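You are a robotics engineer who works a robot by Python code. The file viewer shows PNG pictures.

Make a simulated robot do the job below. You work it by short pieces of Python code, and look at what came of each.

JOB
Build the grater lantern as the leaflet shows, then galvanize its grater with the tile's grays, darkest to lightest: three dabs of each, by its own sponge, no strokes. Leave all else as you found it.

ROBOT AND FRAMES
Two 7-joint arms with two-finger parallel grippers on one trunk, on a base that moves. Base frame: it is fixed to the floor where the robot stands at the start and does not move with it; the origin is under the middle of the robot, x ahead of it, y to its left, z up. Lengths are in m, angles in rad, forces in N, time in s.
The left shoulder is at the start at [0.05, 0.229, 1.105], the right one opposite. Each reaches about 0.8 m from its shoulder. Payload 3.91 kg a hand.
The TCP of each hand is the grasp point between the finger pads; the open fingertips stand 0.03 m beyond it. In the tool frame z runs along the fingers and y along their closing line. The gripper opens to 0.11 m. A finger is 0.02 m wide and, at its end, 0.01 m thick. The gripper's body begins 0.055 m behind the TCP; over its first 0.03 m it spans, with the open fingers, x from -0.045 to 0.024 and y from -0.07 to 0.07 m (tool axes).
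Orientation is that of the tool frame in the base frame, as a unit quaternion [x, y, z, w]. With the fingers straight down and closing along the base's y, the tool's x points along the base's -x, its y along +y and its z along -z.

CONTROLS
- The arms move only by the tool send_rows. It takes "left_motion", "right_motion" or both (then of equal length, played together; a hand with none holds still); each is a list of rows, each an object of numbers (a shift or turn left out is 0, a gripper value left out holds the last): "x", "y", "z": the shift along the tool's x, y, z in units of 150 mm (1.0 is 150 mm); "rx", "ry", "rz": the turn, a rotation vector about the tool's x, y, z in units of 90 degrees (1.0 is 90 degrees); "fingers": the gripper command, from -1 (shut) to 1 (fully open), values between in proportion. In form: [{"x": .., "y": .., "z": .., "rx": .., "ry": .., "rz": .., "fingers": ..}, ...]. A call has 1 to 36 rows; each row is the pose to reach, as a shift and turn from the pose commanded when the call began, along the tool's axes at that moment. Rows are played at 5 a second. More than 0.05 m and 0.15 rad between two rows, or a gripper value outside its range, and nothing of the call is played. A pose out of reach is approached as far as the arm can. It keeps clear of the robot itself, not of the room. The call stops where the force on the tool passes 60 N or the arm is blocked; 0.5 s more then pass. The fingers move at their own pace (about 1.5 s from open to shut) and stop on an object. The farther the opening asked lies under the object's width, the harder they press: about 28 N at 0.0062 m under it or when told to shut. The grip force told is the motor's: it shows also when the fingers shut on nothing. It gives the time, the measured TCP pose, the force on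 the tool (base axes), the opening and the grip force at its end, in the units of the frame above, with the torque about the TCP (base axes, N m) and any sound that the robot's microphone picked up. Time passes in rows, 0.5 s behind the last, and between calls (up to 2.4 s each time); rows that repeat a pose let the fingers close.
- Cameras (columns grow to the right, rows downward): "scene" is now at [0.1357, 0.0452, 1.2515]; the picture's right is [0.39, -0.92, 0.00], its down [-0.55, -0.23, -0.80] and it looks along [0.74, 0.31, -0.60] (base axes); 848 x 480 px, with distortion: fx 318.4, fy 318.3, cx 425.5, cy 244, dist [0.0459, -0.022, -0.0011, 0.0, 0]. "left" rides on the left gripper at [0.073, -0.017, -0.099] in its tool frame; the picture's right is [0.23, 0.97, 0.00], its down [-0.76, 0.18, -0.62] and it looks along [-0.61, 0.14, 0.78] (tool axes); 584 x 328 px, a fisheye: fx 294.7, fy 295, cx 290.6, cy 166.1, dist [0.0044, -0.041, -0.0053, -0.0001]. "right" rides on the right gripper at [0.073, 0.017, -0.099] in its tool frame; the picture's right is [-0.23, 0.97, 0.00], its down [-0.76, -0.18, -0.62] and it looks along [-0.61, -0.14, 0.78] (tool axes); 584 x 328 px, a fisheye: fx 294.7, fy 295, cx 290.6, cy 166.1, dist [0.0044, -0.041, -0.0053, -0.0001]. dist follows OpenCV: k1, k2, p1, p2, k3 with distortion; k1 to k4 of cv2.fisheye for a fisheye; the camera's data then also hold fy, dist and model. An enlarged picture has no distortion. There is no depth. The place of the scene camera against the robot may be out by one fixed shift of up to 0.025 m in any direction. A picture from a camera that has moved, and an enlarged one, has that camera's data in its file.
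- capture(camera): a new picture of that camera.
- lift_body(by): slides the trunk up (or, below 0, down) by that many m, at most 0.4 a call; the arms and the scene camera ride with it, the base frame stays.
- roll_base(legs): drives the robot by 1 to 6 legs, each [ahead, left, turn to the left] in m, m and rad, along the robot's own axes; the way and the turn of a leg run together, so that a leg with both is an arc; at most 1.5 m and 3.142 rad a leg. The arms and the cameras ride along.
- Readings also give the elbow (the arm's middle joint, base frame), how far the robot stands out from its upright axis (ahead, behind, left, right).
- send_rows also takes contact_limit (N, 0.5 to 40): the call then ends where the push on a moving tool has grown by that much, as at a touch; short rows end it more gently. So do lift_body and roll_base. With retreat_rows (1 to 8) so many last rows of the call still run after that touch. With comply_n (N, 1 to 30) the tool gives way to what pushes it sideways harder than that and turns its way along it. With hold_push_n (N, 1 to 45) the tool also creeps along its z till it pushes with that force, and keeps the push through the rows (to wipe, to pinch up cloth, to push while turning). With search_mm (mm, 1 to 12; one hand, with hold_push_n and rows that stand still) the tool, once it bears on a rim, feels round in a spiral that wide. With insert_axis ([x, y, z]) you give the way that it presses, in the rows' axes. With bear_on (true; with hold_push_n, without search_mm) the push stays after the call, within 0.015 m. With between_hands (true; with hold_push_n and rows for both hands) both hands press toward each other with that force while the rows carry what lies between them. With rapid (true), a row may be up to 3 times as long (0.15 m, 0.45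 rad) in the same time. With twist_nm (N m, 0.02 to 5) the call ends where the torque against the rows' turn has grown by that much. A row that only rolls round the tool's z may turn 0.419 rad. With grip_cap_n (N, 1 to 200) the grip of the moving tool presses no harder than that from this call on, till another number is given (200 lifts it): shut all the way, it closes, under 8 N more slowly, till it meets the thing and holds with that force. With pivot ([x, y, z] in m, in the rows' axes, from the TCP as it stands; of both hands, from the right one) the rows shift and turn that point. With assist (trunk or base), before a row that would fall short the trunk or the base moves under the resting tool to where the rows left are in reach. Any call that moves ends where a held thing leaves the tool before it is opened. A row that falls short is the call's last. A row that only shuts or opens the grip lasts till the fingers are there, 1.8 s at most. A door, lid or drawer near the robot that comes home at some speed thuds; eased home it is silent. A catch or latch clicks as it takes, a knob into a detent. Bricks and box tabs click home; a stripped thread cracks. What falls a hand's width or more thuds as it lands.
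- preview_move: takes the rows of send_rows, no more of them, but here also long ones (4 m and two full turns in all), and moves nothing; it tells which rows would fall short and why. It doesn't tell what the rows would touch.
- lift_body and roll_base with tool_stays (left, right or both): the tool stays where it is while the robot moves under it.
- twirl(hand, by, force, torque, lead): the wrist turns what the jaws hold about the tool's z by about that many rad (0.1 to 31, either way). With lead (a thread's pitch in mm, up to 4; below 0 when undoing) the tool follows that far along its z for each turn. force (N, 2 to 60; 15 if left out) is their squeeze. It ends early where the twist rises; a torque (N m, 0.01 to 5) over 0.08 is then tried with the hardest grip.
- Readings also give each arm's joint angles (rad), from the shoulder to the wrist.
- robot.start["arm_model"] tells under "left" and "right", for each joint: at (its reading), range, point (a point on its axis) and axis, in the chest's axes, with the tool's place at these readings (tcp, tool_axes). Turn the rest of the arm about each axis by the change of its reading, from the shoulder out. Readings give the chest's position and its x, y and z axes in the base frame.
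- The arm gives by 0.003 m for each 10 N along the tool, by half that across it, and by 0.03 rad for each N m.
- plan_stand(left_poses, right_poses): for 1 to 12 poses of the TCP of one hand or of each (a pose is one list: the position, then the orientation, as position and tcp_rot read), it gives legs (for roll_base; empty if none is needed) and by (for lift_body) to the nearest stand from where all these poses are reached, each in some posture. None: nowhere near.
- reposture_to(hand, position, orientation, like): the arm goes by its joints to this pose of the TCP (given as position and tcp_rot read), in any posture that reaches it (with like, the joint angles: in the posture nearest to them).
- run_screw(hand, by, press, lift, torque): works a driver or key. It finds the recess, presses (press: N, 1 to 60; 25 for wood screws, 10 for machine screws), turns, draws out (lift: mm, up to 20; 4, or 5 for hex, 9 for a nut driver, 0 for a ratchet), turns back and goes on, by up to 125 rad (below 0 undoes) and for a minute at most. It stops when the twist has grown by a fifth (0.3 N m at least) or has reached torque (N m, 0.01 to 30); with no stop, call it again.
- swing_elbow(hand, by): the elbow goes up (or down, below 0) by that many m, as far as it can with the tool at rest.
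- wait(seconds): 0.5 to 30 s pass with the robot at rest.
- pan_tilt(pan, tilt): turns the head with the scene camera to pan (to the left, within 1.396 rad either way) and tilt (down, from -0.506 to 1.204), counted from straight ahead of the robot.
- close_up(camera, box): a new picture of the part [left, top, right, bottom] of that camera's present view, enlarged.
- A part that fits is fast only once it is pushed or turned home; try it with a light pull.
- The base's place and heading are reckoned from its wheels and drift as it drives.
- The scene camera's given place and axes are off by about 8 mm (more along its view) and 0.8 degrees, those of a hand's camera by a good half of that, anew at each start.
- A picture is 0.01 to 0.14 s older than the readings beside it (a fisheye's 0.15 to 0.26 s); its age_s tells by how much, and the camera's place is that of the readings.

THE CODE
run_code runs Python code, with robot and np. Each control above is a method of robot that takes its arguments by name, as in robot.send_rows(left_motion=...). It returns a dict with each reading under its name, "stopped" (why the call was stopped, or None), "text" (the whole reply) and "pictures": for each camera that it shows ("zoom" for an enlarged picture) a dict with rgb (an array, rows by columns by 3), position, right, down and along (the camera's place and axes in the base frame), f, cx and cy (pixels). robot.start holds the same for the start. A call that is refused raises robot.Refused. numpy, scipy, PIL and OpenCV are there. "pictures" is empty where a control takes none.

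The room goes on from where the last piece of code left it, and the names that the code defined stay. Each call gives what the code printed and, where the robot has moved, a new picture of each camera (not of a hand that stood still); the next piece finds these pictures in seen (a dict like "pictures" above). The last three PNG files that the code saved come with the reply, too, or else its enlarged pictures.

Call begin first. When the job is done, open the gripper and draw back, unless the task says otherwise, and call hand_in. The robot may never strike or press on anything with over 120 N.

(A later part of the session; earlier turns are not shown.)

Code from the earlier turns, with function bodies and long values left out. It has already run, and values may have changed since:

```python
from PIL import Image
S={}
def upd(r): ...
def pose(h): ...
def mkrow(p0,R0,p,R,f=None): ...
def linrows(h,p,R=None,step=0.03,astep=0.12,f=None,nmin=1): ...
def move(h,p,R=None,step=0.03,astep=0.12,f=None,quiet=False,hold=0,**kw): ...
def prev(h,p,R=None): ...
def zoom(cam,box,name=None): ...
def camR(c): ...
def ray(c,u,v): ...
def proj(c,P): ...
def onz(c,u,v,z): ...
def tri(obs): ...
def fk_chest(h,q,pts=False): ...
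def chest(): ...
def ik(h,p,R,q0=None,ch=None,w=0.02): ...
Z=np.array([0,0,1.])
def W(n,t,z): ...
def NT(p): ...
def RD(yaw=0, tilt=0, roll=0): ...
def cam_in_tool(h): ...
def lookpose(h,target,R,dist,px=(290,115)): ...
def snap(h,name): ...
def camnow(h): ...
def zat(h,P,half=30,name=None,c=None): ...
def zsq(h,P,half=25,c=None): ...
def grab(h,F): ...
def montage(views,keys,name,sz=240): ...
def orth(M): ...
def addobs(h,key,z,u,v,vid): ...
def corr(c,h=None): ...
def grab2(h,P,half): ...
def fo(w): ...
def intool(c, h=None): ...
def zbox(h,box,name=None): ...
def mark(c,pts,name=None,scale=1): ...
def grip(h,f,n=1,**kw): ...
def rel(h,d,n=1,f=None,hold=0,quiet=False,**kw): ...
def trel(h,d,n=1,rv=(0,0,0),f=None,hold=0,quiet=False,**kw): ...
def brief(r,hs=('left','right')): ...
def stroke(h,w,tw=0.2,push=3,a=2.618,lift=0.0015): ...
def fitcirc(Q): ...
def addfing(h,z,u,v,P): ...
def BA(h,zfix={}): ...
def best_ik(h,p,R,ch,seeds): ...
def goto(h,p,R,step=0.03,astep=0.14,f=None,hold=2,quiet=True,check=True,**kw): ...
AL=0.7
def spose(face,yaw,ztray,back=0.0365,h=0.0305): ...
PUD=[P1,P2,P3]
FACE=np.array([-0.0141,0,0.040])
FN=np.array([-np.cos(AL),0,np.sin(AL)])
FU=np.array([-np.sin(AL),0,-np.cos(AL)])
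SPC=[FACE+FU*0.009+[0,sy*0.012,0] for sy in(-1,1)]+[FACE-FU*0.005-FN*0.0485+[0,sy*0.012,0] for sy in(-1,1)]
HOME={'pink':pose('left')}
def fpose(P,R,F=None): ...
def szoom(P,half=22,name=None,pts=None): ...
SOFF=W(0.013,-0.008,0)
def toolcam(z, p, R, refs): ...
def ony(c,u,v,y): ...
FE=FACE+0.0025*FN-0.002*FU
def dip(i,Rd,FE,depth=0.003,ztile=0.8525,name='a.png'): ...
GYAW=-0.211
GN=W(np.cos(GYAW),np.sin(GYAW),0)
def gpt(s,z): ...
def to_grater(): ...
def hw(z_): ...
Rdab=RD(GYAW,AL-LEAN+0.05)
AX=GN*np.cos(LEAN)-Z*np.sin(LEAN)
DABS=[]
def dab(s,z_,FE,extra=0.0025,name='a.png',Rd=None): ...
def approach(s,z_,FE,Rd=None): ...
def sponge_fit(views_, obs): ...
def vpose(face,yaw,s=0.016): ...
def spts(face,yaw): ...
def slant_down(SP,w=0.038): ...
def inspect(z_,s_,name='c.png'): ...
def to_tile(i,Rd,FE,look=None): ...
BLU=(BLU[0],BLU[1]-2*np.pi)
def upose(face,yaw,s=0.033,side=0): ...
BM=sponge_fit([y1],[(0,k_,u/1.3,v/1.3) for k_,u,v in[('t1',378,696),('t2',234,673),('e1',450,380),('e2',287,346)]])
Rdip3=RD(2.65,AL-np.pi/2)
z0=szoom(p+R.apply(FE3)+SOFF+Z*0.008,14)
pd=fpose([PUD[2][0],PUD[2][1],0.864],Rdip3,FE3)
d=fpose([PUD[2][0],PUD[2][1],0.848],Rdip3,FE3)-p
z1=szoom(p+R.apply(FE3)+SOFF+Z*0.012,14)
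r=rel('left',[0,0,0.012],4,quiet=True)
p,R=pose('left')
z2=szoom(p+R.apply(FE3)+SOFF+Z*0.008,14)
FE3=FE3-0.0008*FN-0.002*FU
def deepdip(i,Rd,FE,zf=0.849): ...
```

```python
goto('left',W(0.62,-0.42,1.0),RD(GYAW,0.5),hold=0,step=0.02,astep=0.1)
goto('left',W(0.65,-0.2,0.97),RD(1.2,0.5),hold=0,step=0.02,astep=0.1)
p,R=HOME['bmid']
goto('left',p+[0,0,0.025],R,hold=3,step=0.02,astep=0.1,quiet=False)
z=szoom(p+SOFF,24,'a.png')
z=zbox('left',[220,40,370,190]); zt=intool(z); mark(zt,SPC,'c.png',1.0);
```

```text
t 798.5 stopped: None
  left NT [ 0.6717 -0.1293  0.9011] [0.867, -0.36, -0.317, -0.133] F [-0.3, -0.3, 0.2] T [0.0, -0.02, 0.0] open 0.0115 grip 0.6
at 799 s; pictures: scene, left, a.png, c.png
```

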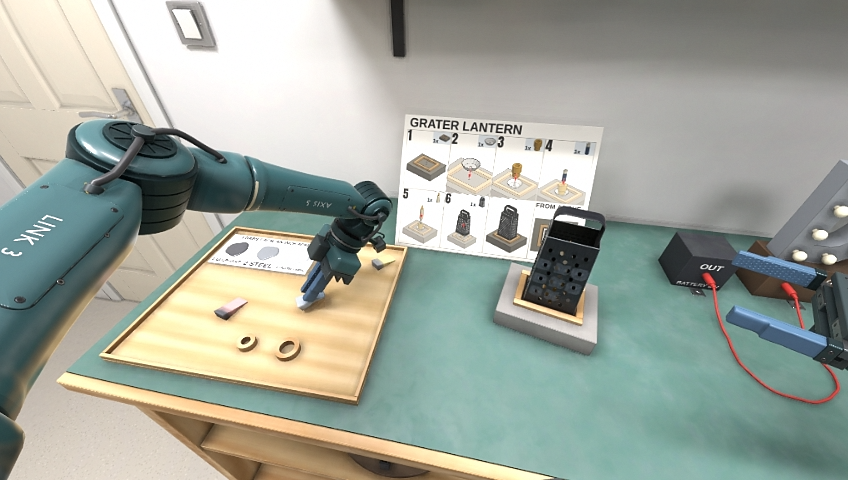

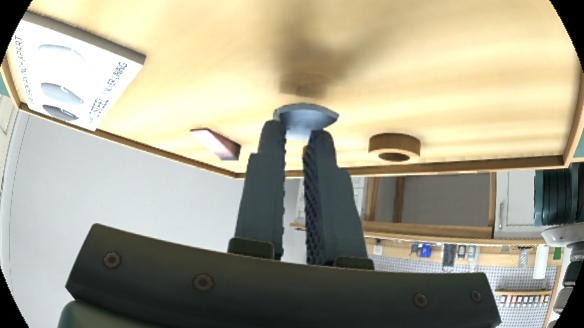

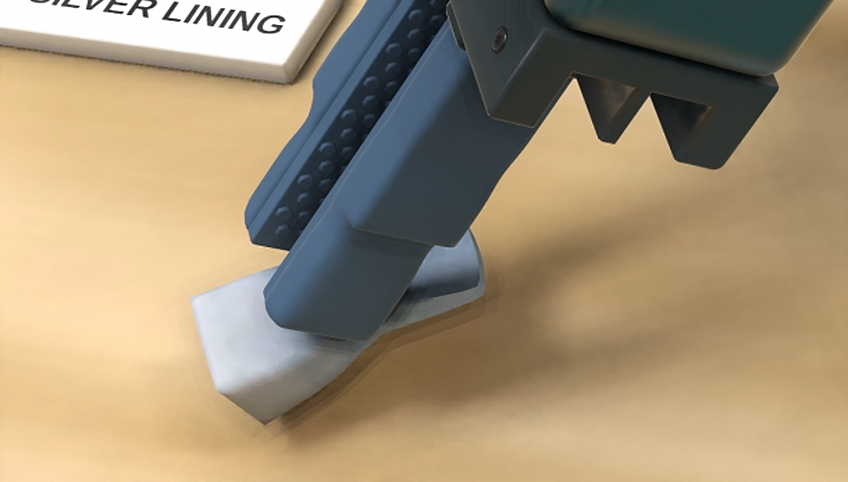

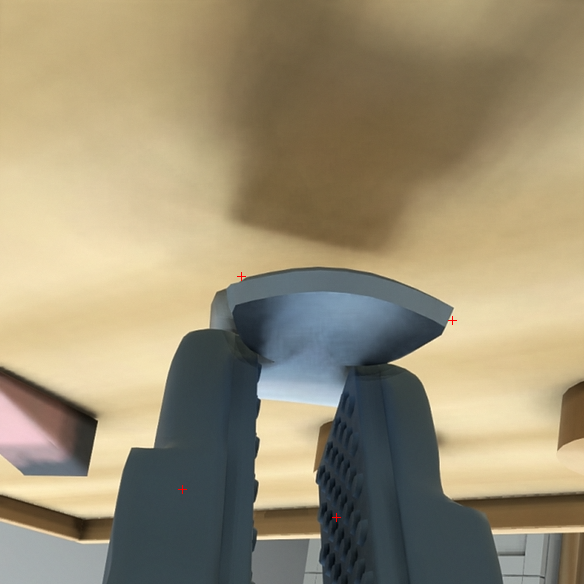

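```python
R2=RD(BM[1],AL+0.17); p2=p+[0,0,0.0085]
r=goto('left',p2+[0,0,0.012],R2,hold=1)
r=move('left',p2,R2,step=0.004,hold=2,contact_limit=2.5)
z=szoom(p+SOFF-Z*0.01,24,'a.png')
r=trel('left',[0,0,0],5,f=fo(0.042),hold=2)
r=rel('left',[0,0,0.045],4,hold=0,quiet=True)
p3,R3=upose(*BM)
goto('left',p3+[0,0,0.05],R3,hold=3)
z=zbox('left',[220,10,380,170]); y1=corr(z); mark(y1,spts(*BM),'b.png',1.3);
```

```text
t 800.7 stopped: None
  left NT [ 0.6716 -0.1281  0.8841] [0.839, -0.345, -0.39, -0.158] F [-0.5, 0.1, 0.5] T [-0.02, 0.04, 0.01] open 0.0115 grip 1.2
t 802.7 stopped: None
  left NT [ 0.6715 -0.1283  0.8839] [0.838, -0.344, -0.392, -0.162] F [0.2, -0.1, 0.0] T [0.02, 0.03, -0.02] open 0.0427 grip 0.1
at 806 s; pictures: scene, left, a.png, b.png
```

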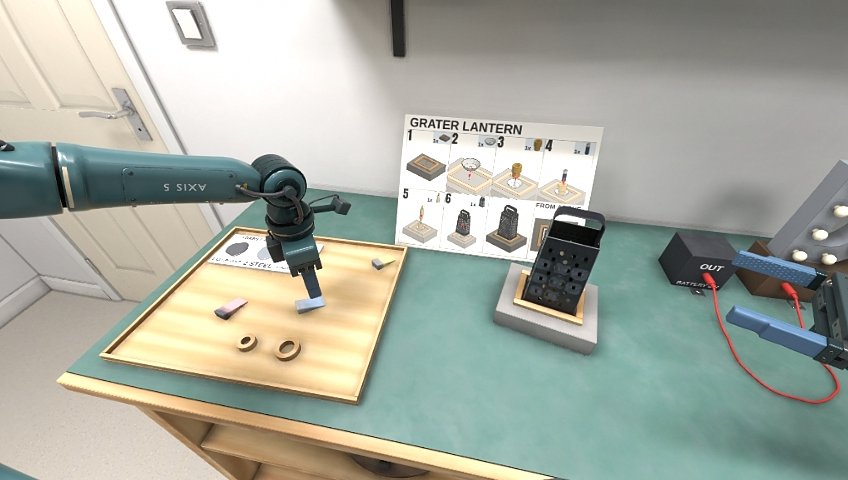

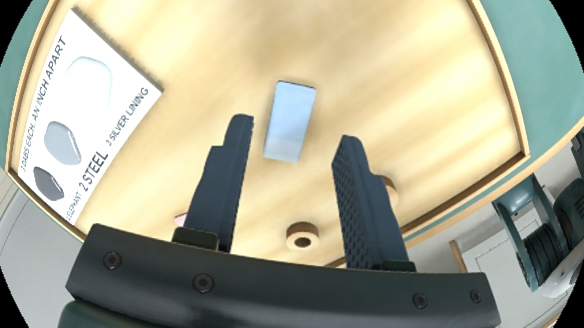

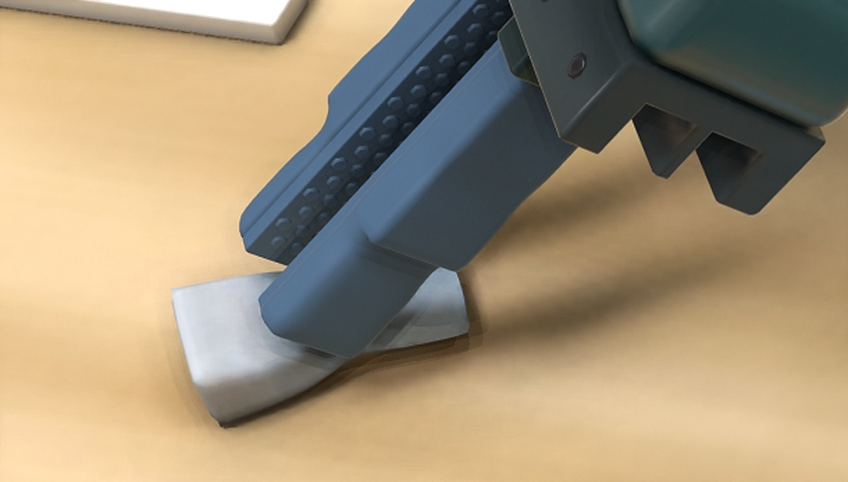

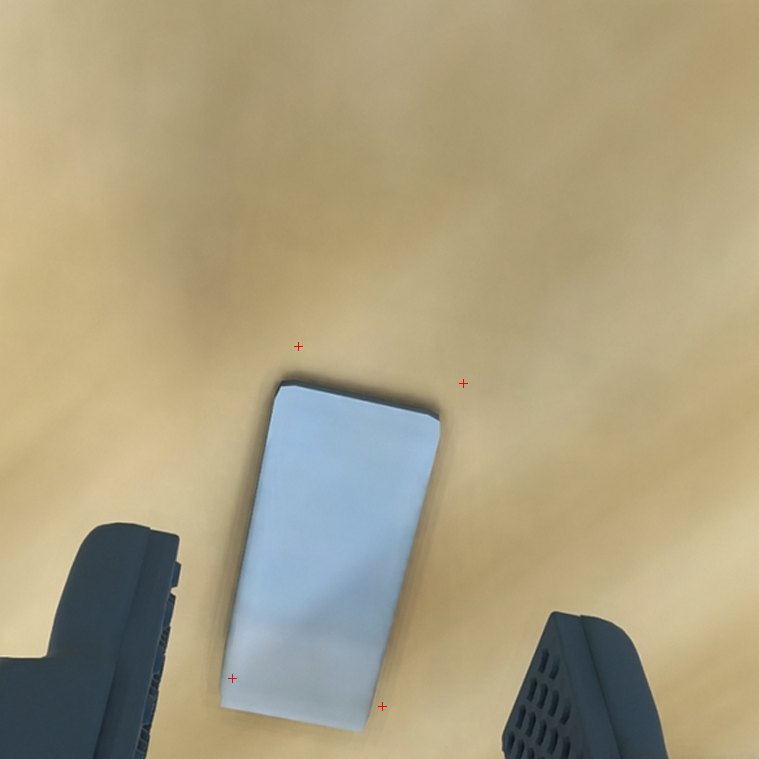

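```python
BM2=sponge_fit([y1],[(0,k_,u/1.3,v/1.3) for k_,u,v in [('t1',363,731),('t2',221,707),('e1',441,417),('e2',279,381)]])
print(BM2, BM)
print(FACE,FN,FU,FE,FE3)
```

```text
fit [ 0.6463 -0.0946  2.2343  0.8476] rms 0.00037307956182357335
(array([ 0.6531, -0.0068,  0.    ]), np.float64(2.2343371982350133)) (array([ 0.6564, -0.0117,  0.    ]), np.float64(2.225693558973546))
[-0.0141  0.      0.04  ] [-0.7648  0.      0.6442] [-0.6442  0.     -0.7648] [-0.0147  0.      0.0431] [-0.0133  0.      0.0435]
at 806 s; pictures: none, as the robot has not moved
```

```python
a=W(np.cos(BM2[1]),np.sin(BM2[1]),0)
slant_down((BM2[0]-a*0.001,BM2[1]))
print(S.get('left_opening'),[k for k in S.keys()])
```

```text
t 811.1 stopped: stopped in row 8 (left hand): the force on the tool changed by as much as was asked; the commanded pose now lies on the row's line, as far along as the tool got
  left NT [ 0.6699 -0.1241  0.8768] [0.87, -0.352, -0.318, -0.133] F [1.2, -0.1, 0.8] T [-0.02, 0.05, -0.01] open 0.0375 grip 0.2
t 811.8 stopped: None
  left NT [ 0.6699 -0.1239  0.8768] [0.87, -0.352, -0.318, -0.133] F [1.2, 0.4, 0.9] T [-0.02, 0.02, 0.0] open 0.0375 grip 0.0
0.0375 ['stopped', 'time', 'left_position', 'left_tcp_rot', 'left_wrist_force', 'left_torque', 'left_opening', 'left_grasp_force', 'left_joint angles', 'left_elbow', 'right_position', 'right_tcp_rot', 'right_wrist_force', 'right_torque', 'right_opening', 'right_grasp_force', 'right_joint angles', 'right_elbow', 'trunk travel left (down, up)', 'robot x, y, heading', 'stands out', 'chest position', 'chest axes', 'head pan, tilt', 'arm_model', 'right hand out of reach, approached as far as the arm can', "right joints allow a turn about the tool's z of", 'left_mean force', 'right_mean force', 'stopped in row 11 (right hand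)', 'stopped in row 10 (right hand)', 'stopped in row 7 (right hand)', 'stopped in row 15 (right hand)', 'stopped in row 13 (right hand)', 'stopped in row 8 (right hand)', 'stopped in row 16 (right hand)', "left joints allow a turn about the tool's z of", 'stopped in row 23 (right hand)', 'stopped in row 9 (right hand)', 'heard', 'stopped in row 25 (right hand)', 'stopped in row 14 (right hand)', 'stopped in row 9 (left hand)', 'stopped in row 5 (left hand)', 'stopped in row 8 (left hand)']
at 812 s; pictures: scene, left, a.png
```

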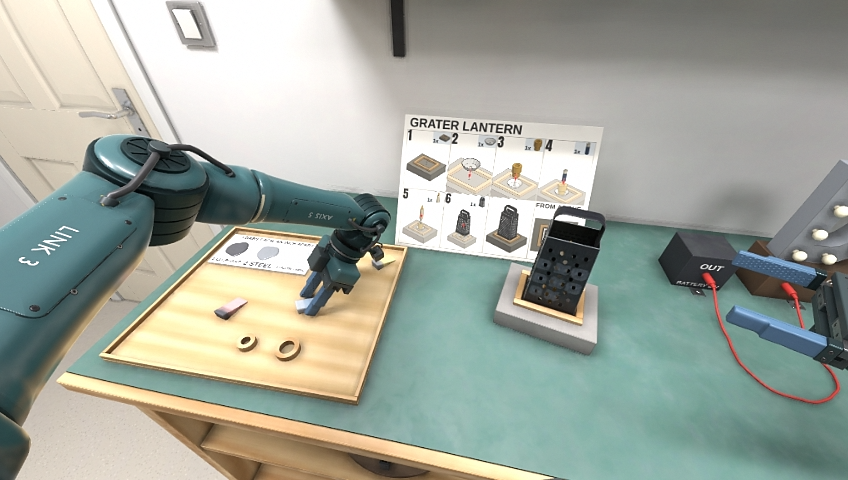

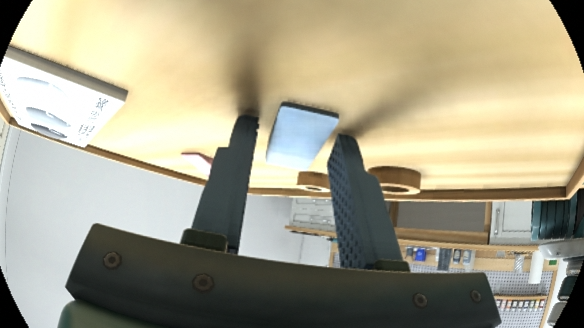

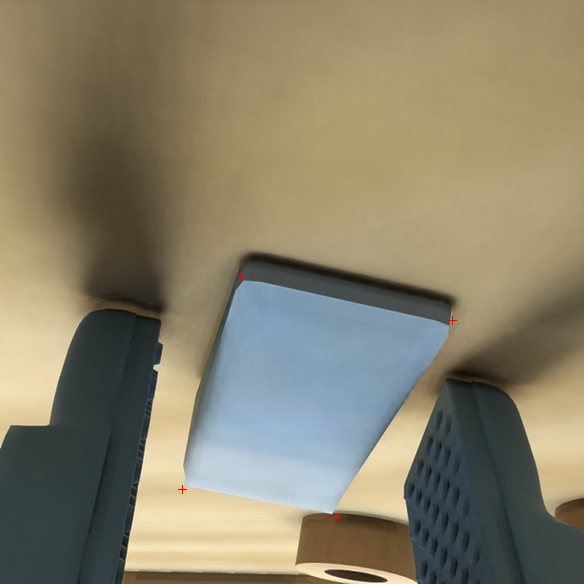

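```python
trel('left',[0,0,0],4,f=fo(0.0118),hold=2)
HOME['bmid']=pose('left')
rel('left',[0,0,0.012],3,quiet=True); rel('left',[0,0,0.04],3,hold=2)
z=zbox('left',[220,40,370,190]); zt=intool(z); mark(zt,SPC,'a.png',1.0)
p,R=pose('left'); szoom(p+R.apply(FE)+SOFF,24,'b.png')
```

```text
t 813.6 stopped: None
  left NT [ 0.67  -0.124  0.877] [0.87, -0.352, -0.318, -0.133] F [0.8, 0.1, 0.4] T [0.03, 0.03, -0.01] open 0.0124 grip 2.0
t 815.6 stopped: None
  left NT [ 0.6682 -0.1229  0.9313] [0.871, -0.352, -0.317, -0.133] F [-0.1, 0.0, -0.2] T [0.04, -0.02, -0.02] open 0.0123 grip 1.7
at 816 s; pictures: scene, left, a.png, b.png
```

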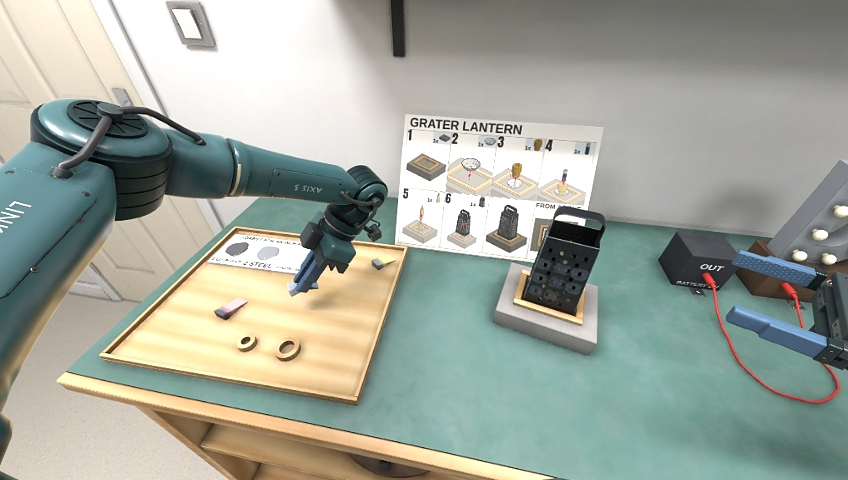

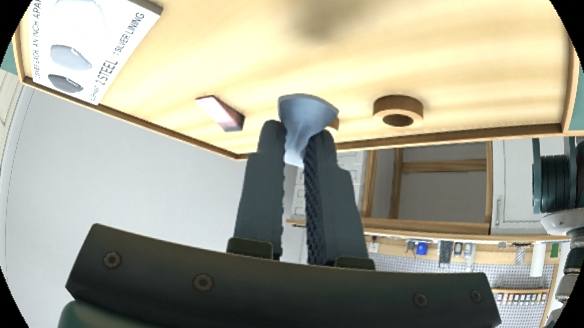

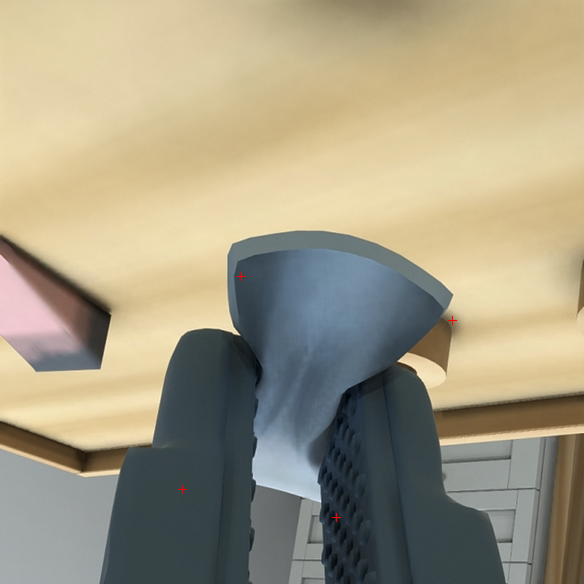

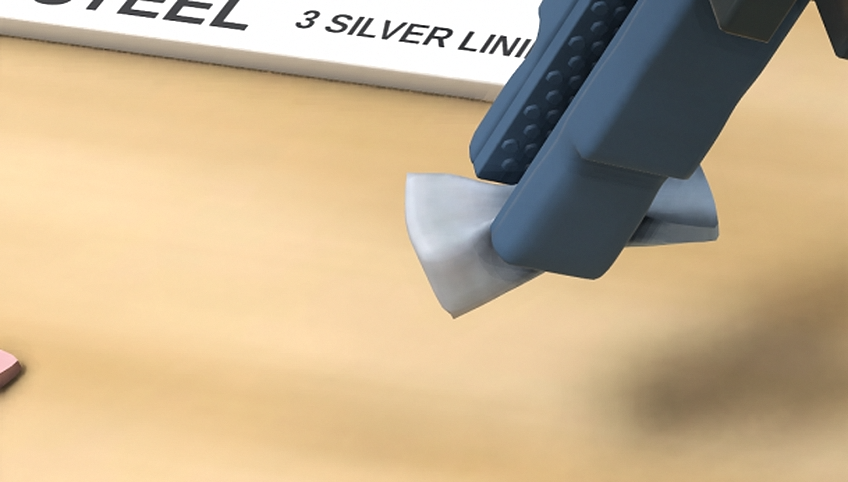

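```python
goto('left',W(0.68,-0.06,0.98),RD(2.5,0),hold=0)
goto('left',fpose([PUD[2][0],PUD[2][1],0.853+0.055],Rdip3,FE),Rdip3,hold=0)
goto('left',fpose([PUD[2][0],PUD[2][1],0.853+0.025],Rdip3,FE),Rdip3,hold=3)
p,R=pose('left')
zs=szoom(p+R.apply(FE)+SOFF+Z*0.008,14,'b.png')
print(p,R.as_quat())
tp=[np.array([sx*0.01,sy*(0.0062+0.01),0.03]) for sx in(-1,1) for sy in (-1,1)]
print([ (np.round(t_,4), np.round(proj(zs,p+R.apply(t_)+SOFF)[0])) for t_ in tp])
print(np.round(proj(zs,p+R.apply(FE)+SOFF)))
z=zbox('left',[220,40,370,190],'a.png')
```

```text
[0.7546 0.0875 0.9162] [ 0.8914 -0.1611  0.4172  0.074 ]
[(array([-0.01  , -0.0162,  0.03  ]), array([312., 203.])), (array([-0.01  ,  0.0162,  0.03  ]), array([443., 299.])), (array([ 0.01  , -0.0162,  0.03  ]), array([363.,  76.])), (array([0.01  , 0.0162, 0.03  ]), array([495., 169.]))]
[[443. 289.]]
at 820 s; pictures: scene, left, b.png, a.png
```

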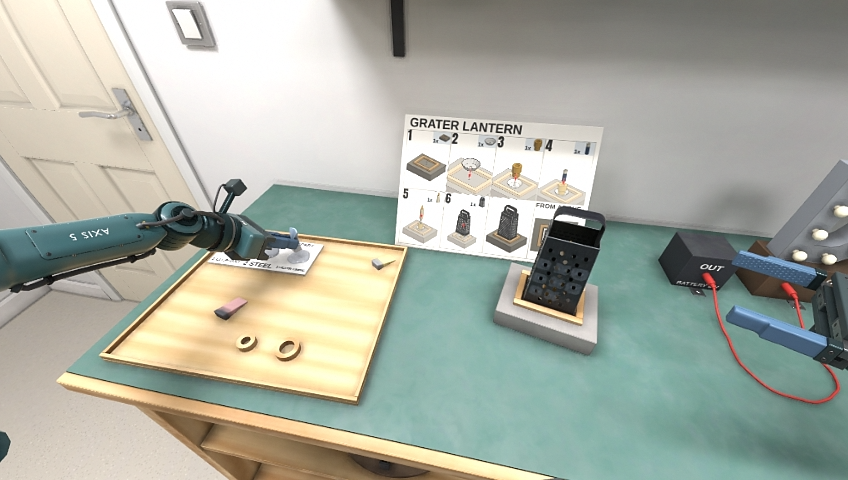

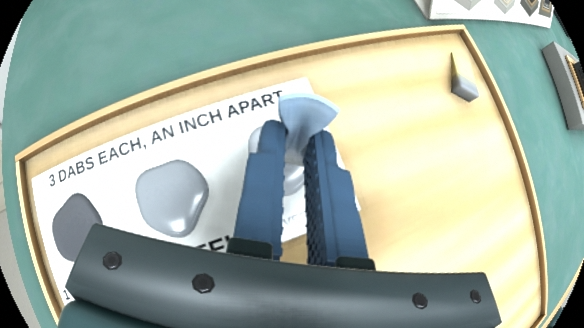

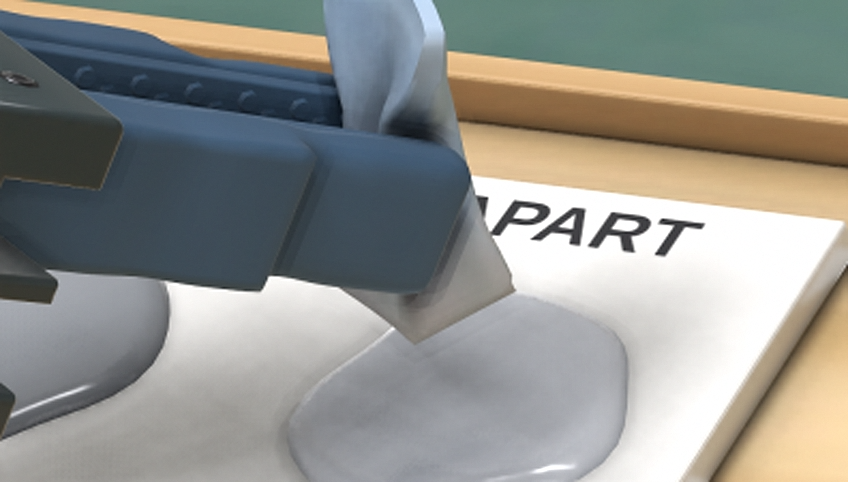

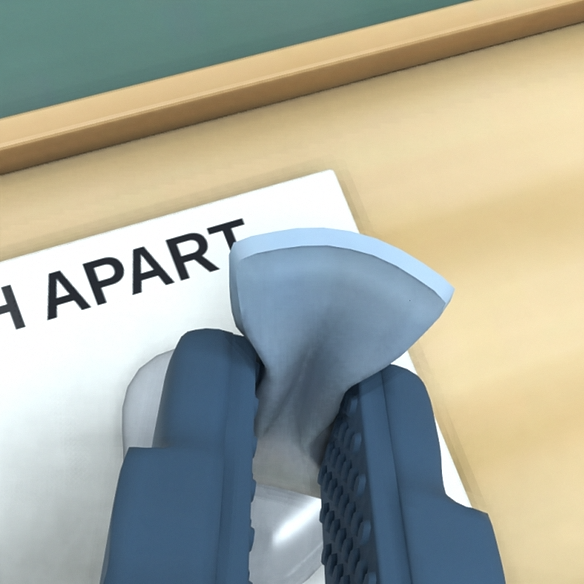

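```python
c=toolcam(zs,p,R,[((430,295),(-0.01,0.0162,0.03)),((478,155),(0.01,0.0162,0.03))])
for y_ in (0.009,0.0105,0.012):
    q1=ony(c,416,343,y_); q2=ony(c,515,290,y_)
    m=(q1+q2)/2; m[1]=0
    print(y_,q1,q2,np.linalg.norm(q1-q2),'mid',m,'dFN',(m-FACE)@FN,'dFU',(m-FACE)@FU, 'tilt',np.degrees(np.arcsin(((q2-q1)/np.linalg.norm(q2-q1))@FN)))
print(Rdip3.apply(FN), Rdab.apply(FN)@AX, DABS)
```

```text
shift [-0.0103  0.0081 -0.0039] [0.0005 0.0003 0.0004]
0.009 [-0.0208  0.009   0.0376] [-0.0112  0.009   0.0503] 0.01593854782077097 mid [-0.016  0.     0.044] dFN 0.0039955520524269225 dFU -0.0018524943873757718 tilt 3.0010894884878856
0.0105 [-0.0202  0.0105  0.0364] [-0.0106  0.0105  0.049 ] 0.01589491435356934 mid [-0.0154  0.      0.0427] dFN 0.0027224034432442317 dFU -0.0012307525107239901 tilt 3.001089488487899
0.012 [-0.0196  0.012   0.0351] [-0.01    0.012   0.0477] 0.01585128088636769 mid [-0.0148  0.      0.0414] dFN 0.0014492548340614016 dFU -0.000609010634072108 tilt 3.0010894884879855
[ 0.  0. -1.] 0.9987502603949664 [(np.float64(0.027757363588743995), np.float64(0.9835865193793597)), (np.float64(0.027004623468746804), np.float64(0.9528747813553675)), (np.float64(0.02572084344993618), np.float64(0.9232057735720556)), (np.float64(1.0463364437633769e-05), np.float64(0.9833635025307909)), (np.float64(-0.001725082205182804), np.float64(0.9524263383644588)), (np.float64(-0.0014782201415578613), np.float64(0.923117378298178)), (np.float64(-0.026448275168919566), np.float64(0.9834453556777757)), (np.float64(-0.02806776126603304), np.float64(0.9527909925131599))]
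at 820 s; pictures: none, as the robot has not moved
```

```python
FE3=FACE+0.0018*FN-0.001*FU
deepdip(2,Rdip3,FE3,zf=0.850)
z=zbox('left',[220,40,370,190],'a.png')
print(S['left_opening'],S['left_grasp_force'])
```

```text
mean [-0.11, 0.18, 2.97] None
face z 0.8495544501744912
0.0123 1.3
at 827 s; pictures: scene, left, b.png, a.png
```

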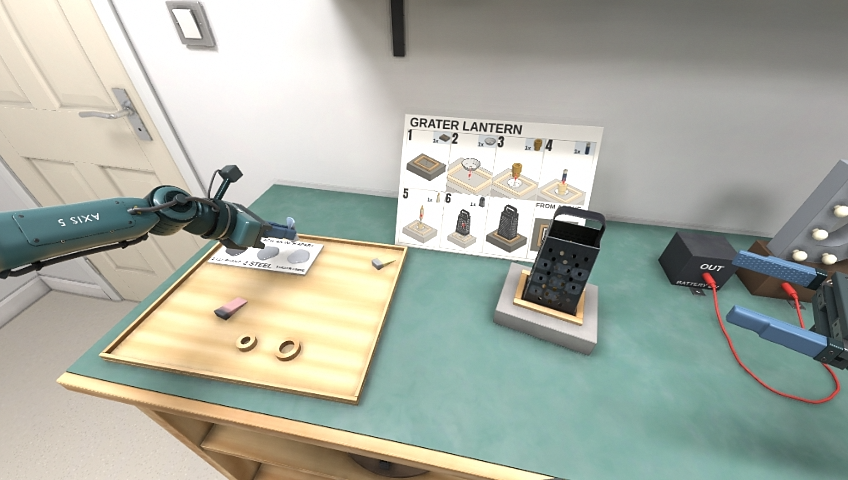

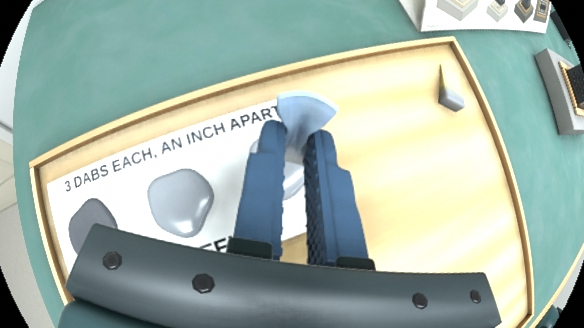

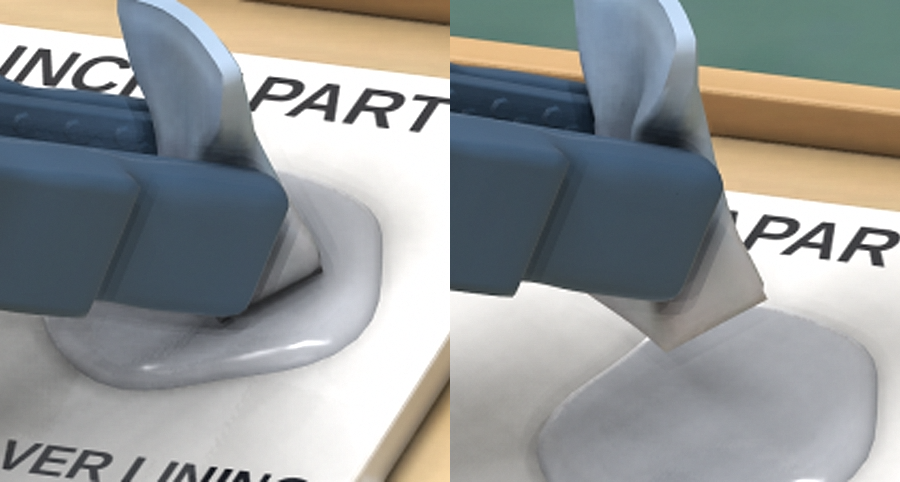

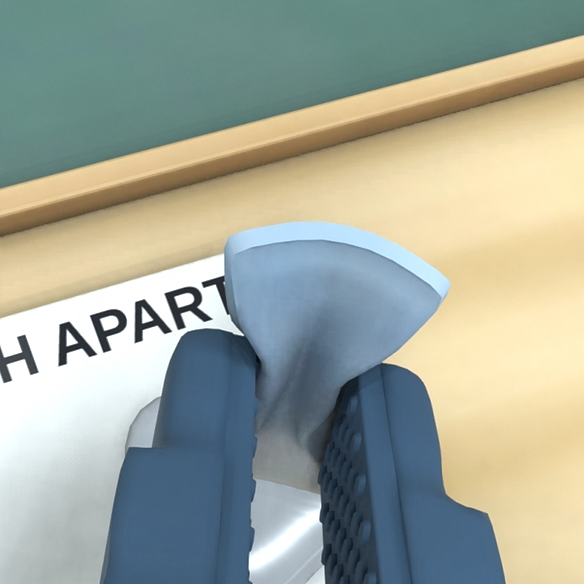

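```python
to_grater(); approach(-0.0275,0.923,FE3)
P=gpt(-0.0275,0.923)
move('left',fpose(P-0.012*AX,Rdab,FE3),Rdab,step=0.01,hold=2,quiet=True)
zz=zsq('right',P-0.005*GN,30); Image.fromarray(zz['rgb']).save('a.png')
szoom(gpt(0,0.955)+SOFF,34,'b.png')
print(S['left_opening'],S['left_grasp_force'],S['left_wrist_force'])
```

```text
0.0119 1.0 [0.8, -0.3, 0.3]
at 837 s; pictures: scene, left, a.png, b.png
```

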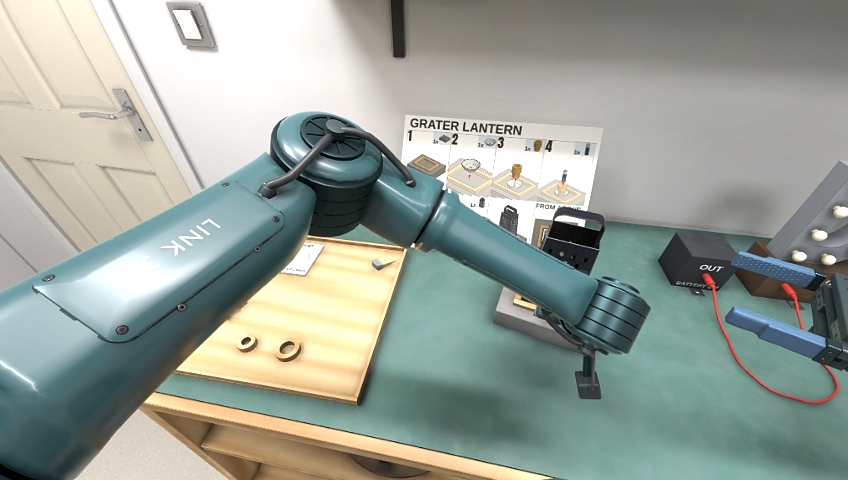

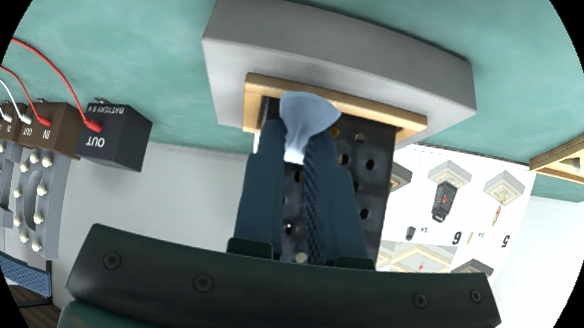

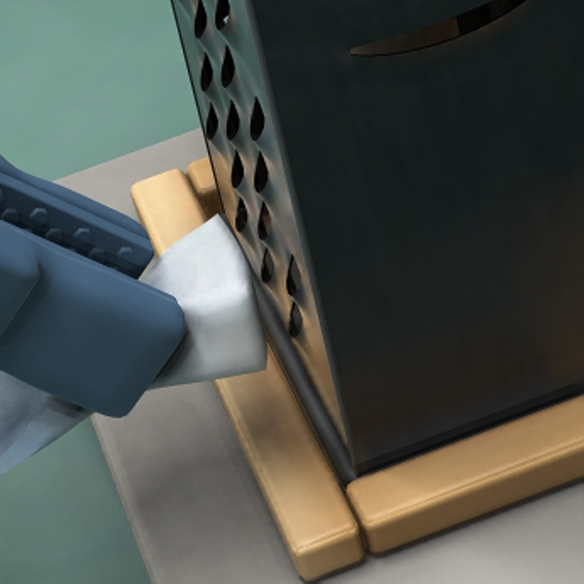

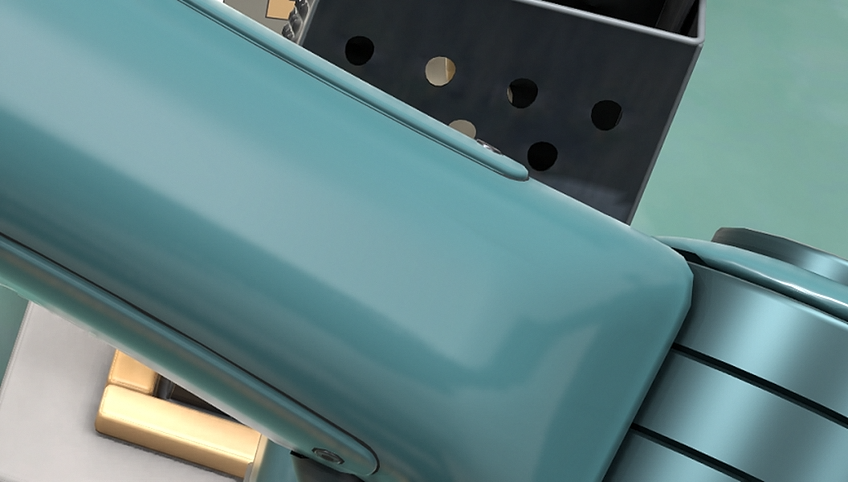

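```python
dab(-0.0275,0.923,FE3,extra=0.0025,name='b.png')
inspect(0.923,-0.027)
```

```text
dab -0.0275 0.923 stopped None F [-1.19, -0.03, 0.07] off(in,s,z) [ 0.0026 -0.0011 -0.0009]
at 843 s; pictures: scene, left, b.png, c.png
```

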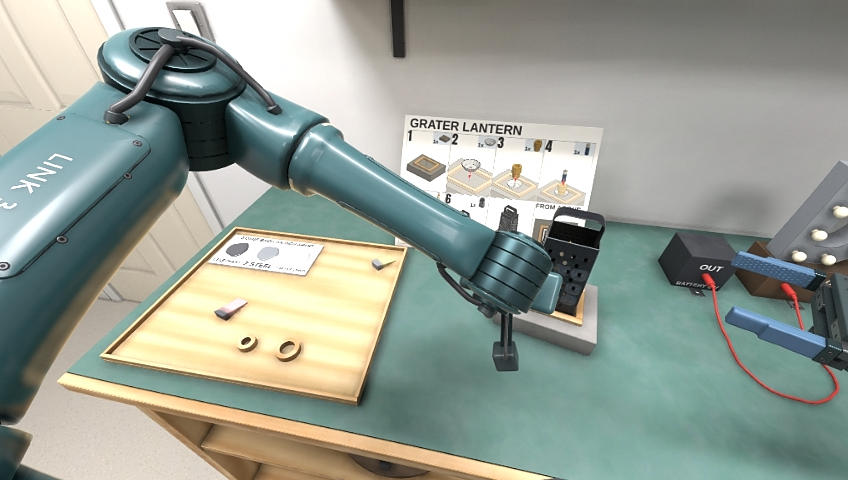

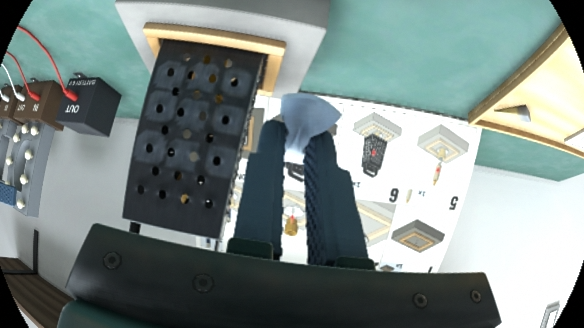

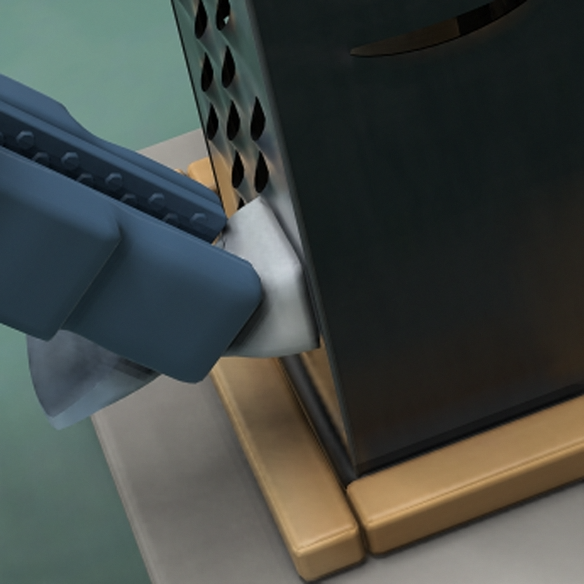

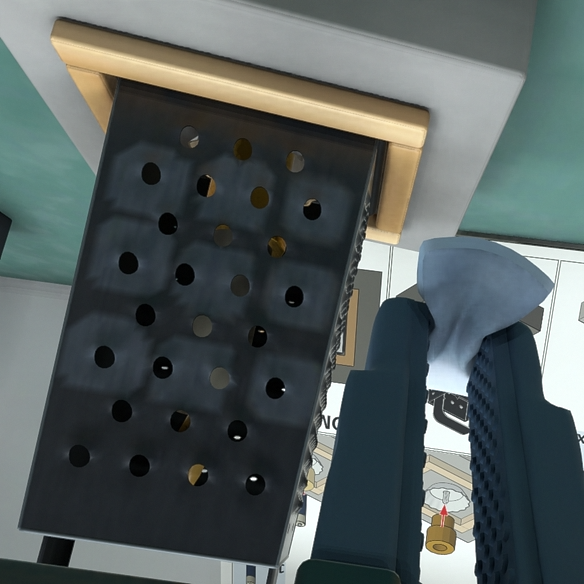

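```python
z=zbox('left',[130,30,280,230])
im=z['rgb'].astype(float)
im=np.clip((im-25)/(100-25),0,1)*255
Image.fromarray(im[::-1,::-1].astype(np.uint8)).resize((int(im.shape[1]*1.5),int(im.shape[0]*1.5))).save('a.png')
print(DABS)
D=np.array(DABS); print(np.round(np.linalg.norm(D[:,None]-D[None],axis=2),4))
```

```text
[(np.float64(0.027757363588743995), np.float64(0.9835865193793597)), (np.float64(0.027004623468746804), np.float64(0.9528747813553675)), (np.float64(0.02572084344993618), np.float64(0.9232057735720556)), (np.float64(1.0463364437633769e-05), np.float64(0.9833635025307909)), (np.float64(-0.001725082205182804), np.float64(0.9524263383644588)), (np.float64(-0.0014782201415578613), np.float64(0.923117378298178)), (np.float64(-0.026448275168919566), np.float64(0.9834453556777757)), (np.float64(-0.02806776126603304), np.float64(0.9527909925131599)), (np.float64(-0.0286196079523251), np.float64(0.9221251615288617))]
[[0.     0.0307 0.0604 0.0277 0.0429 0.0672 0.0542 0.0638 0.0834]
 [0.0307 0.     0.0297 0.0407 0.0287 0.0412 0.0616 0.0551 0.0636]
 [0.0604 0.0297 0.     0.0654 0.0401 0.0272 0.0797 0.0614 0.0544]
 [0.0277 0.0407 0.0654 0.     0.031  0.0603 0.0265 0.0415 0.0676]
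 [0.0429 0.0287 0.0401 0.031  0.     0.0293 0.0397 0.0263 0.0405]
 [0.0672 0.0412 0.0272 0.0603 0.0293 0.     0.0653 0.0398 0.0272]
 [0.0542 0.0616 0.0797 0.0265 0.0397 0.0653 0.     0.0307 0.0614]
 [0.0638 0.0551 0.0614 0.0415 0.0263 0.0398 0.0307 0.     0.0307]
 [0.0834 0.0636 0.0544 0.0676 0.0405 0.0272 0.0614 0.0307 0.    ]]
at 843 s; pictures: a.png
```

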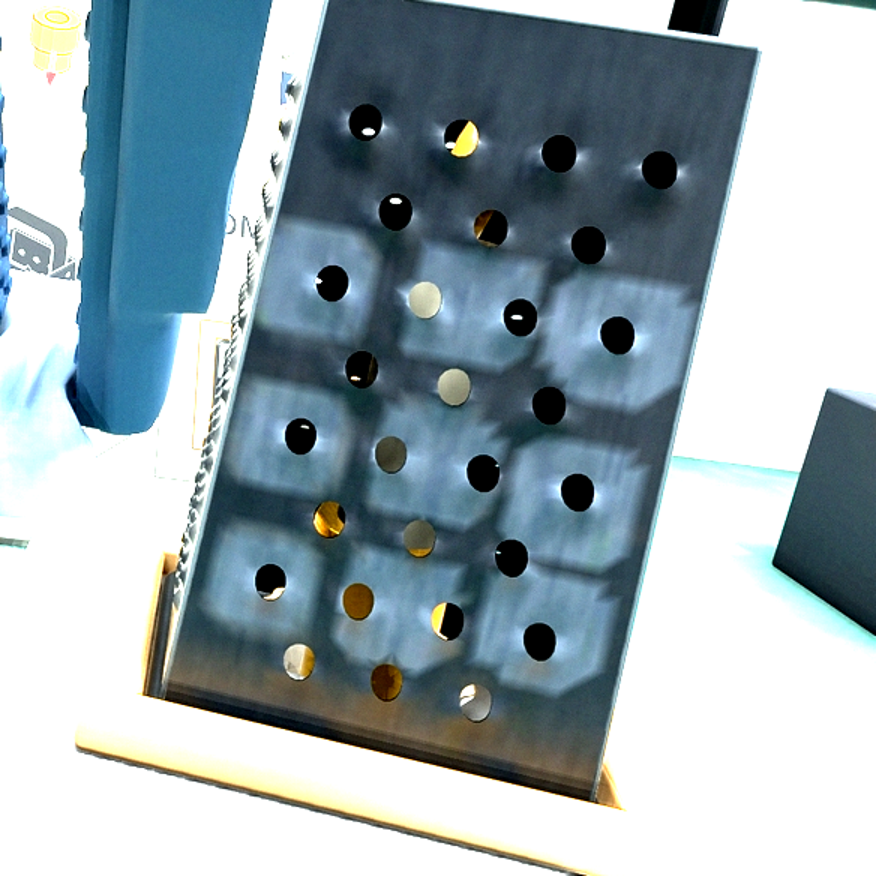

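```python
goto('left',W(0.62,-0.42,1.02),RD(GYAW,0.4),hold=0)
goto('left',W(0.65,-0.2,1.02),RD(1.2,0),hold=0)
p,R=HOME['bmid']
goto('left',p+[0,0,0.05],R,hold=1)
goto('left',p+[0,0,0.012],R,step=0.01,hold=2)
r=move('left',p+[0,0,0.003],R,step=0.003,hold=2,contact_limit=3)
pp,RR=pose('left'); szoom(pp+RR.apply(FE)+SOFF,24,'b.png')
```

```text
t 851.3 stopped: None
  left NT [ 0.6697 -0.1223  0.8808] [0.869, -0.353, -0.32, -0.133] F [0.0, 0.0, 0.3] T [0.02, 0.01, 0.0] open 0.012 grip 1.6
at 851 s; pictures: scene, left, b.png
```

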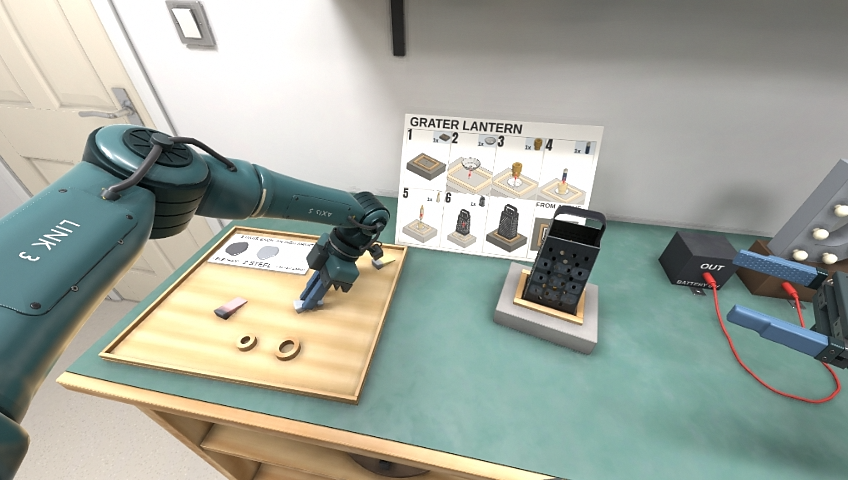

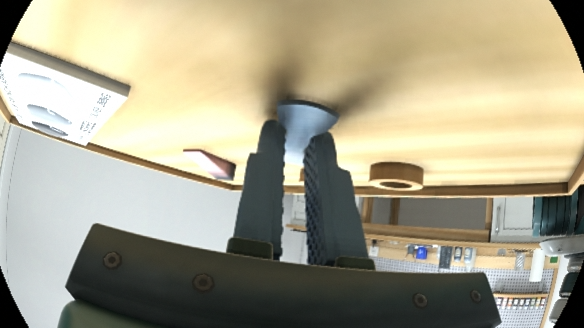

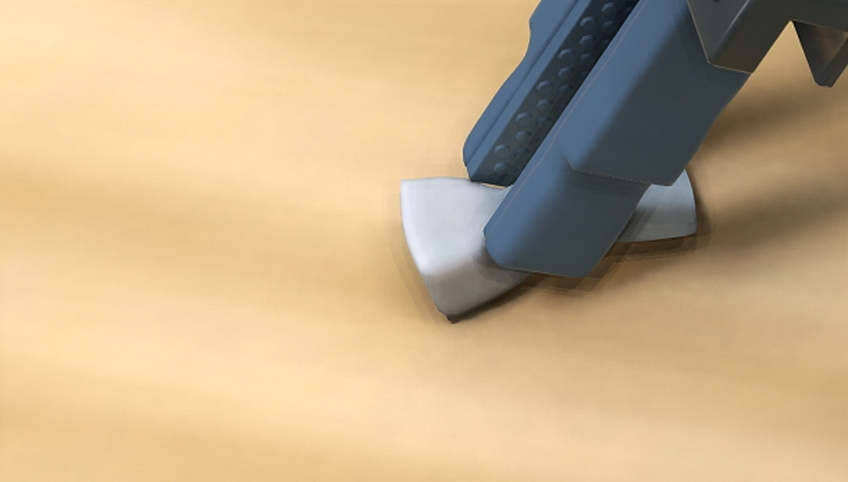

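```python
trel('left',[0,0,0],4,f=fo(0.04),hold=2)
rel('left',[0,0,0.045],4,hold=1,quiet=True)
p,R=upose(*BM2); goto('left',p+[0,0,0.05],R,hold=3)
cc=camnow('left'); ctr=np.mean(spts(*BM2),0)
y1=zsq('left',ctr,55)
y1c=corr(y1)
im=mark(y1c,spts(*BM2),'a.png',1.3)
print(BLU, NT(BLU[0]), NT(HOME['blue'][0]), HOME['blue'][1].as_quat())
```

```text
t 853.1 stopped: None
  left NT [ 0.6697 -0.1223  0.8808] [0.869, -0.353, -0.32, -0.133] F [0.1, 1.2, -0.2] T [0.01, -0.01, 0.0] open 0.0401 grip 0.0
(array([ 0.6903, -0.1523,  0.    ]), np.float64(-6.771532258370773)) [ 0.6636 -0.2438  0.    ] [ 0.6335 -0.2287  0.8774] [ 0.1761  0.9844  0.001  -0.001 ]
at 856 s; pictures: scene, left, a.png
```

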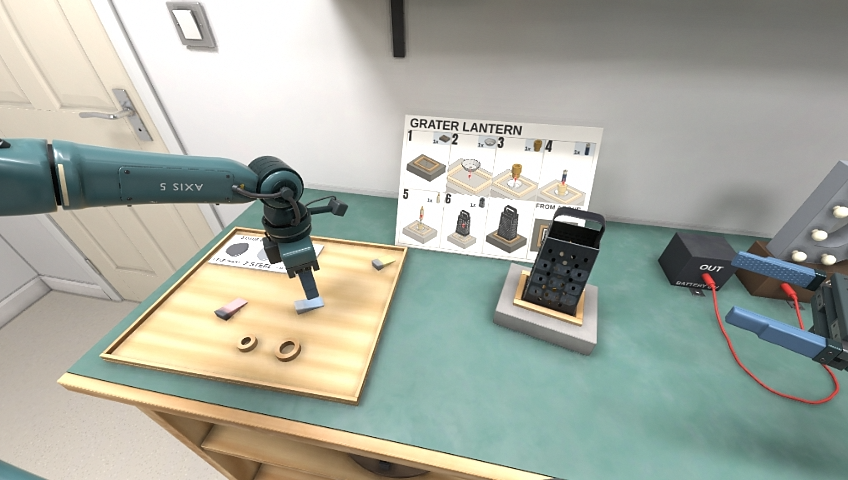

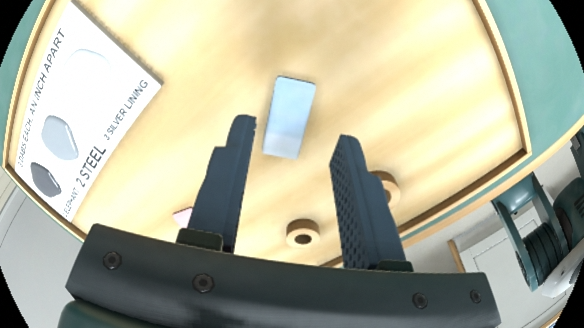

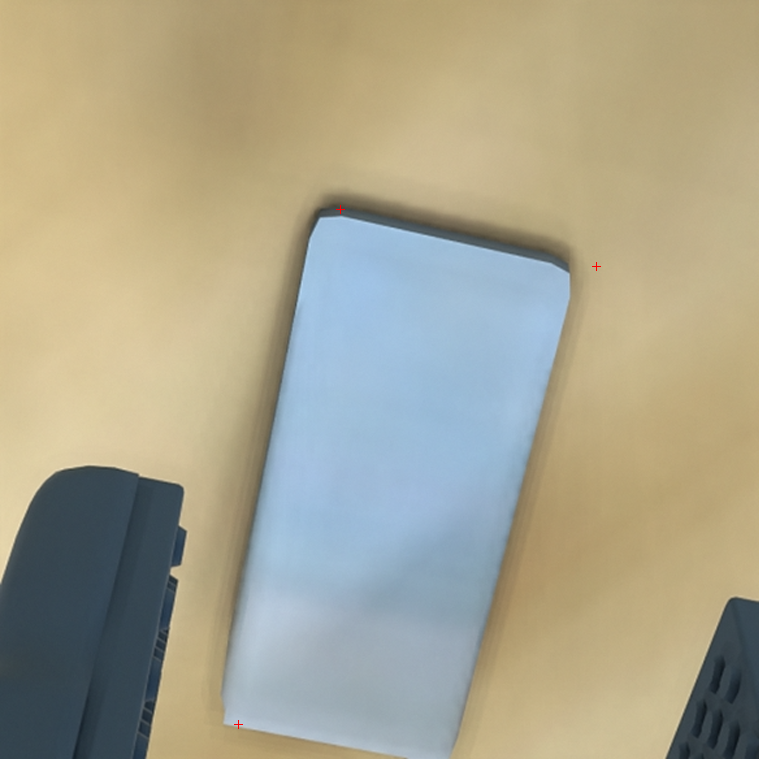

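```python
BM3=sponge_fit([y1c],[(0,k_,u/1.3,v/1.3) for k_,u,v in [('t1',451,767),('t2',221,722),('e1',572,268),('e2',316,210)]])
p,R=upose(*BM3)
goto('left',p+[0,0,0.03],R,hold=1,f=fo(0.036))
goto('left',p+[0,0,0.008],R,step=0.01,hold=2)
r=move('left',p+[0,0,-0.002],R,step=0.002,contact_limit=2.5)
rel('left',[0,0,0.0008],hold=2)
zbox('left',[220,40,370,190],'a.png')
```

```text
fit [ 0.6474 -0.093   2.2364  0.8475] rms 0.00019943205102075493
t 859.5 stopped: None
  left NT [ 0.666  -0.1198  0.8777] [0.926, -0.377, 0.002, 0.002] F [0.1, -0.9, 0.7] T [0.02, -0.01, -0.02] open 0.0358 grip 0.0
t 860.2 stopped: None
  left NT [ 0.6669 -0.1197  0.8803] [0.926, -0.377, 0.002, 0.002] F [0.2, -0.3, -0.2] T [-0.03, 0.0, 0.01] open 0.0358 grip 0.1
at 860 s; pictures: scene, left, a.png
```

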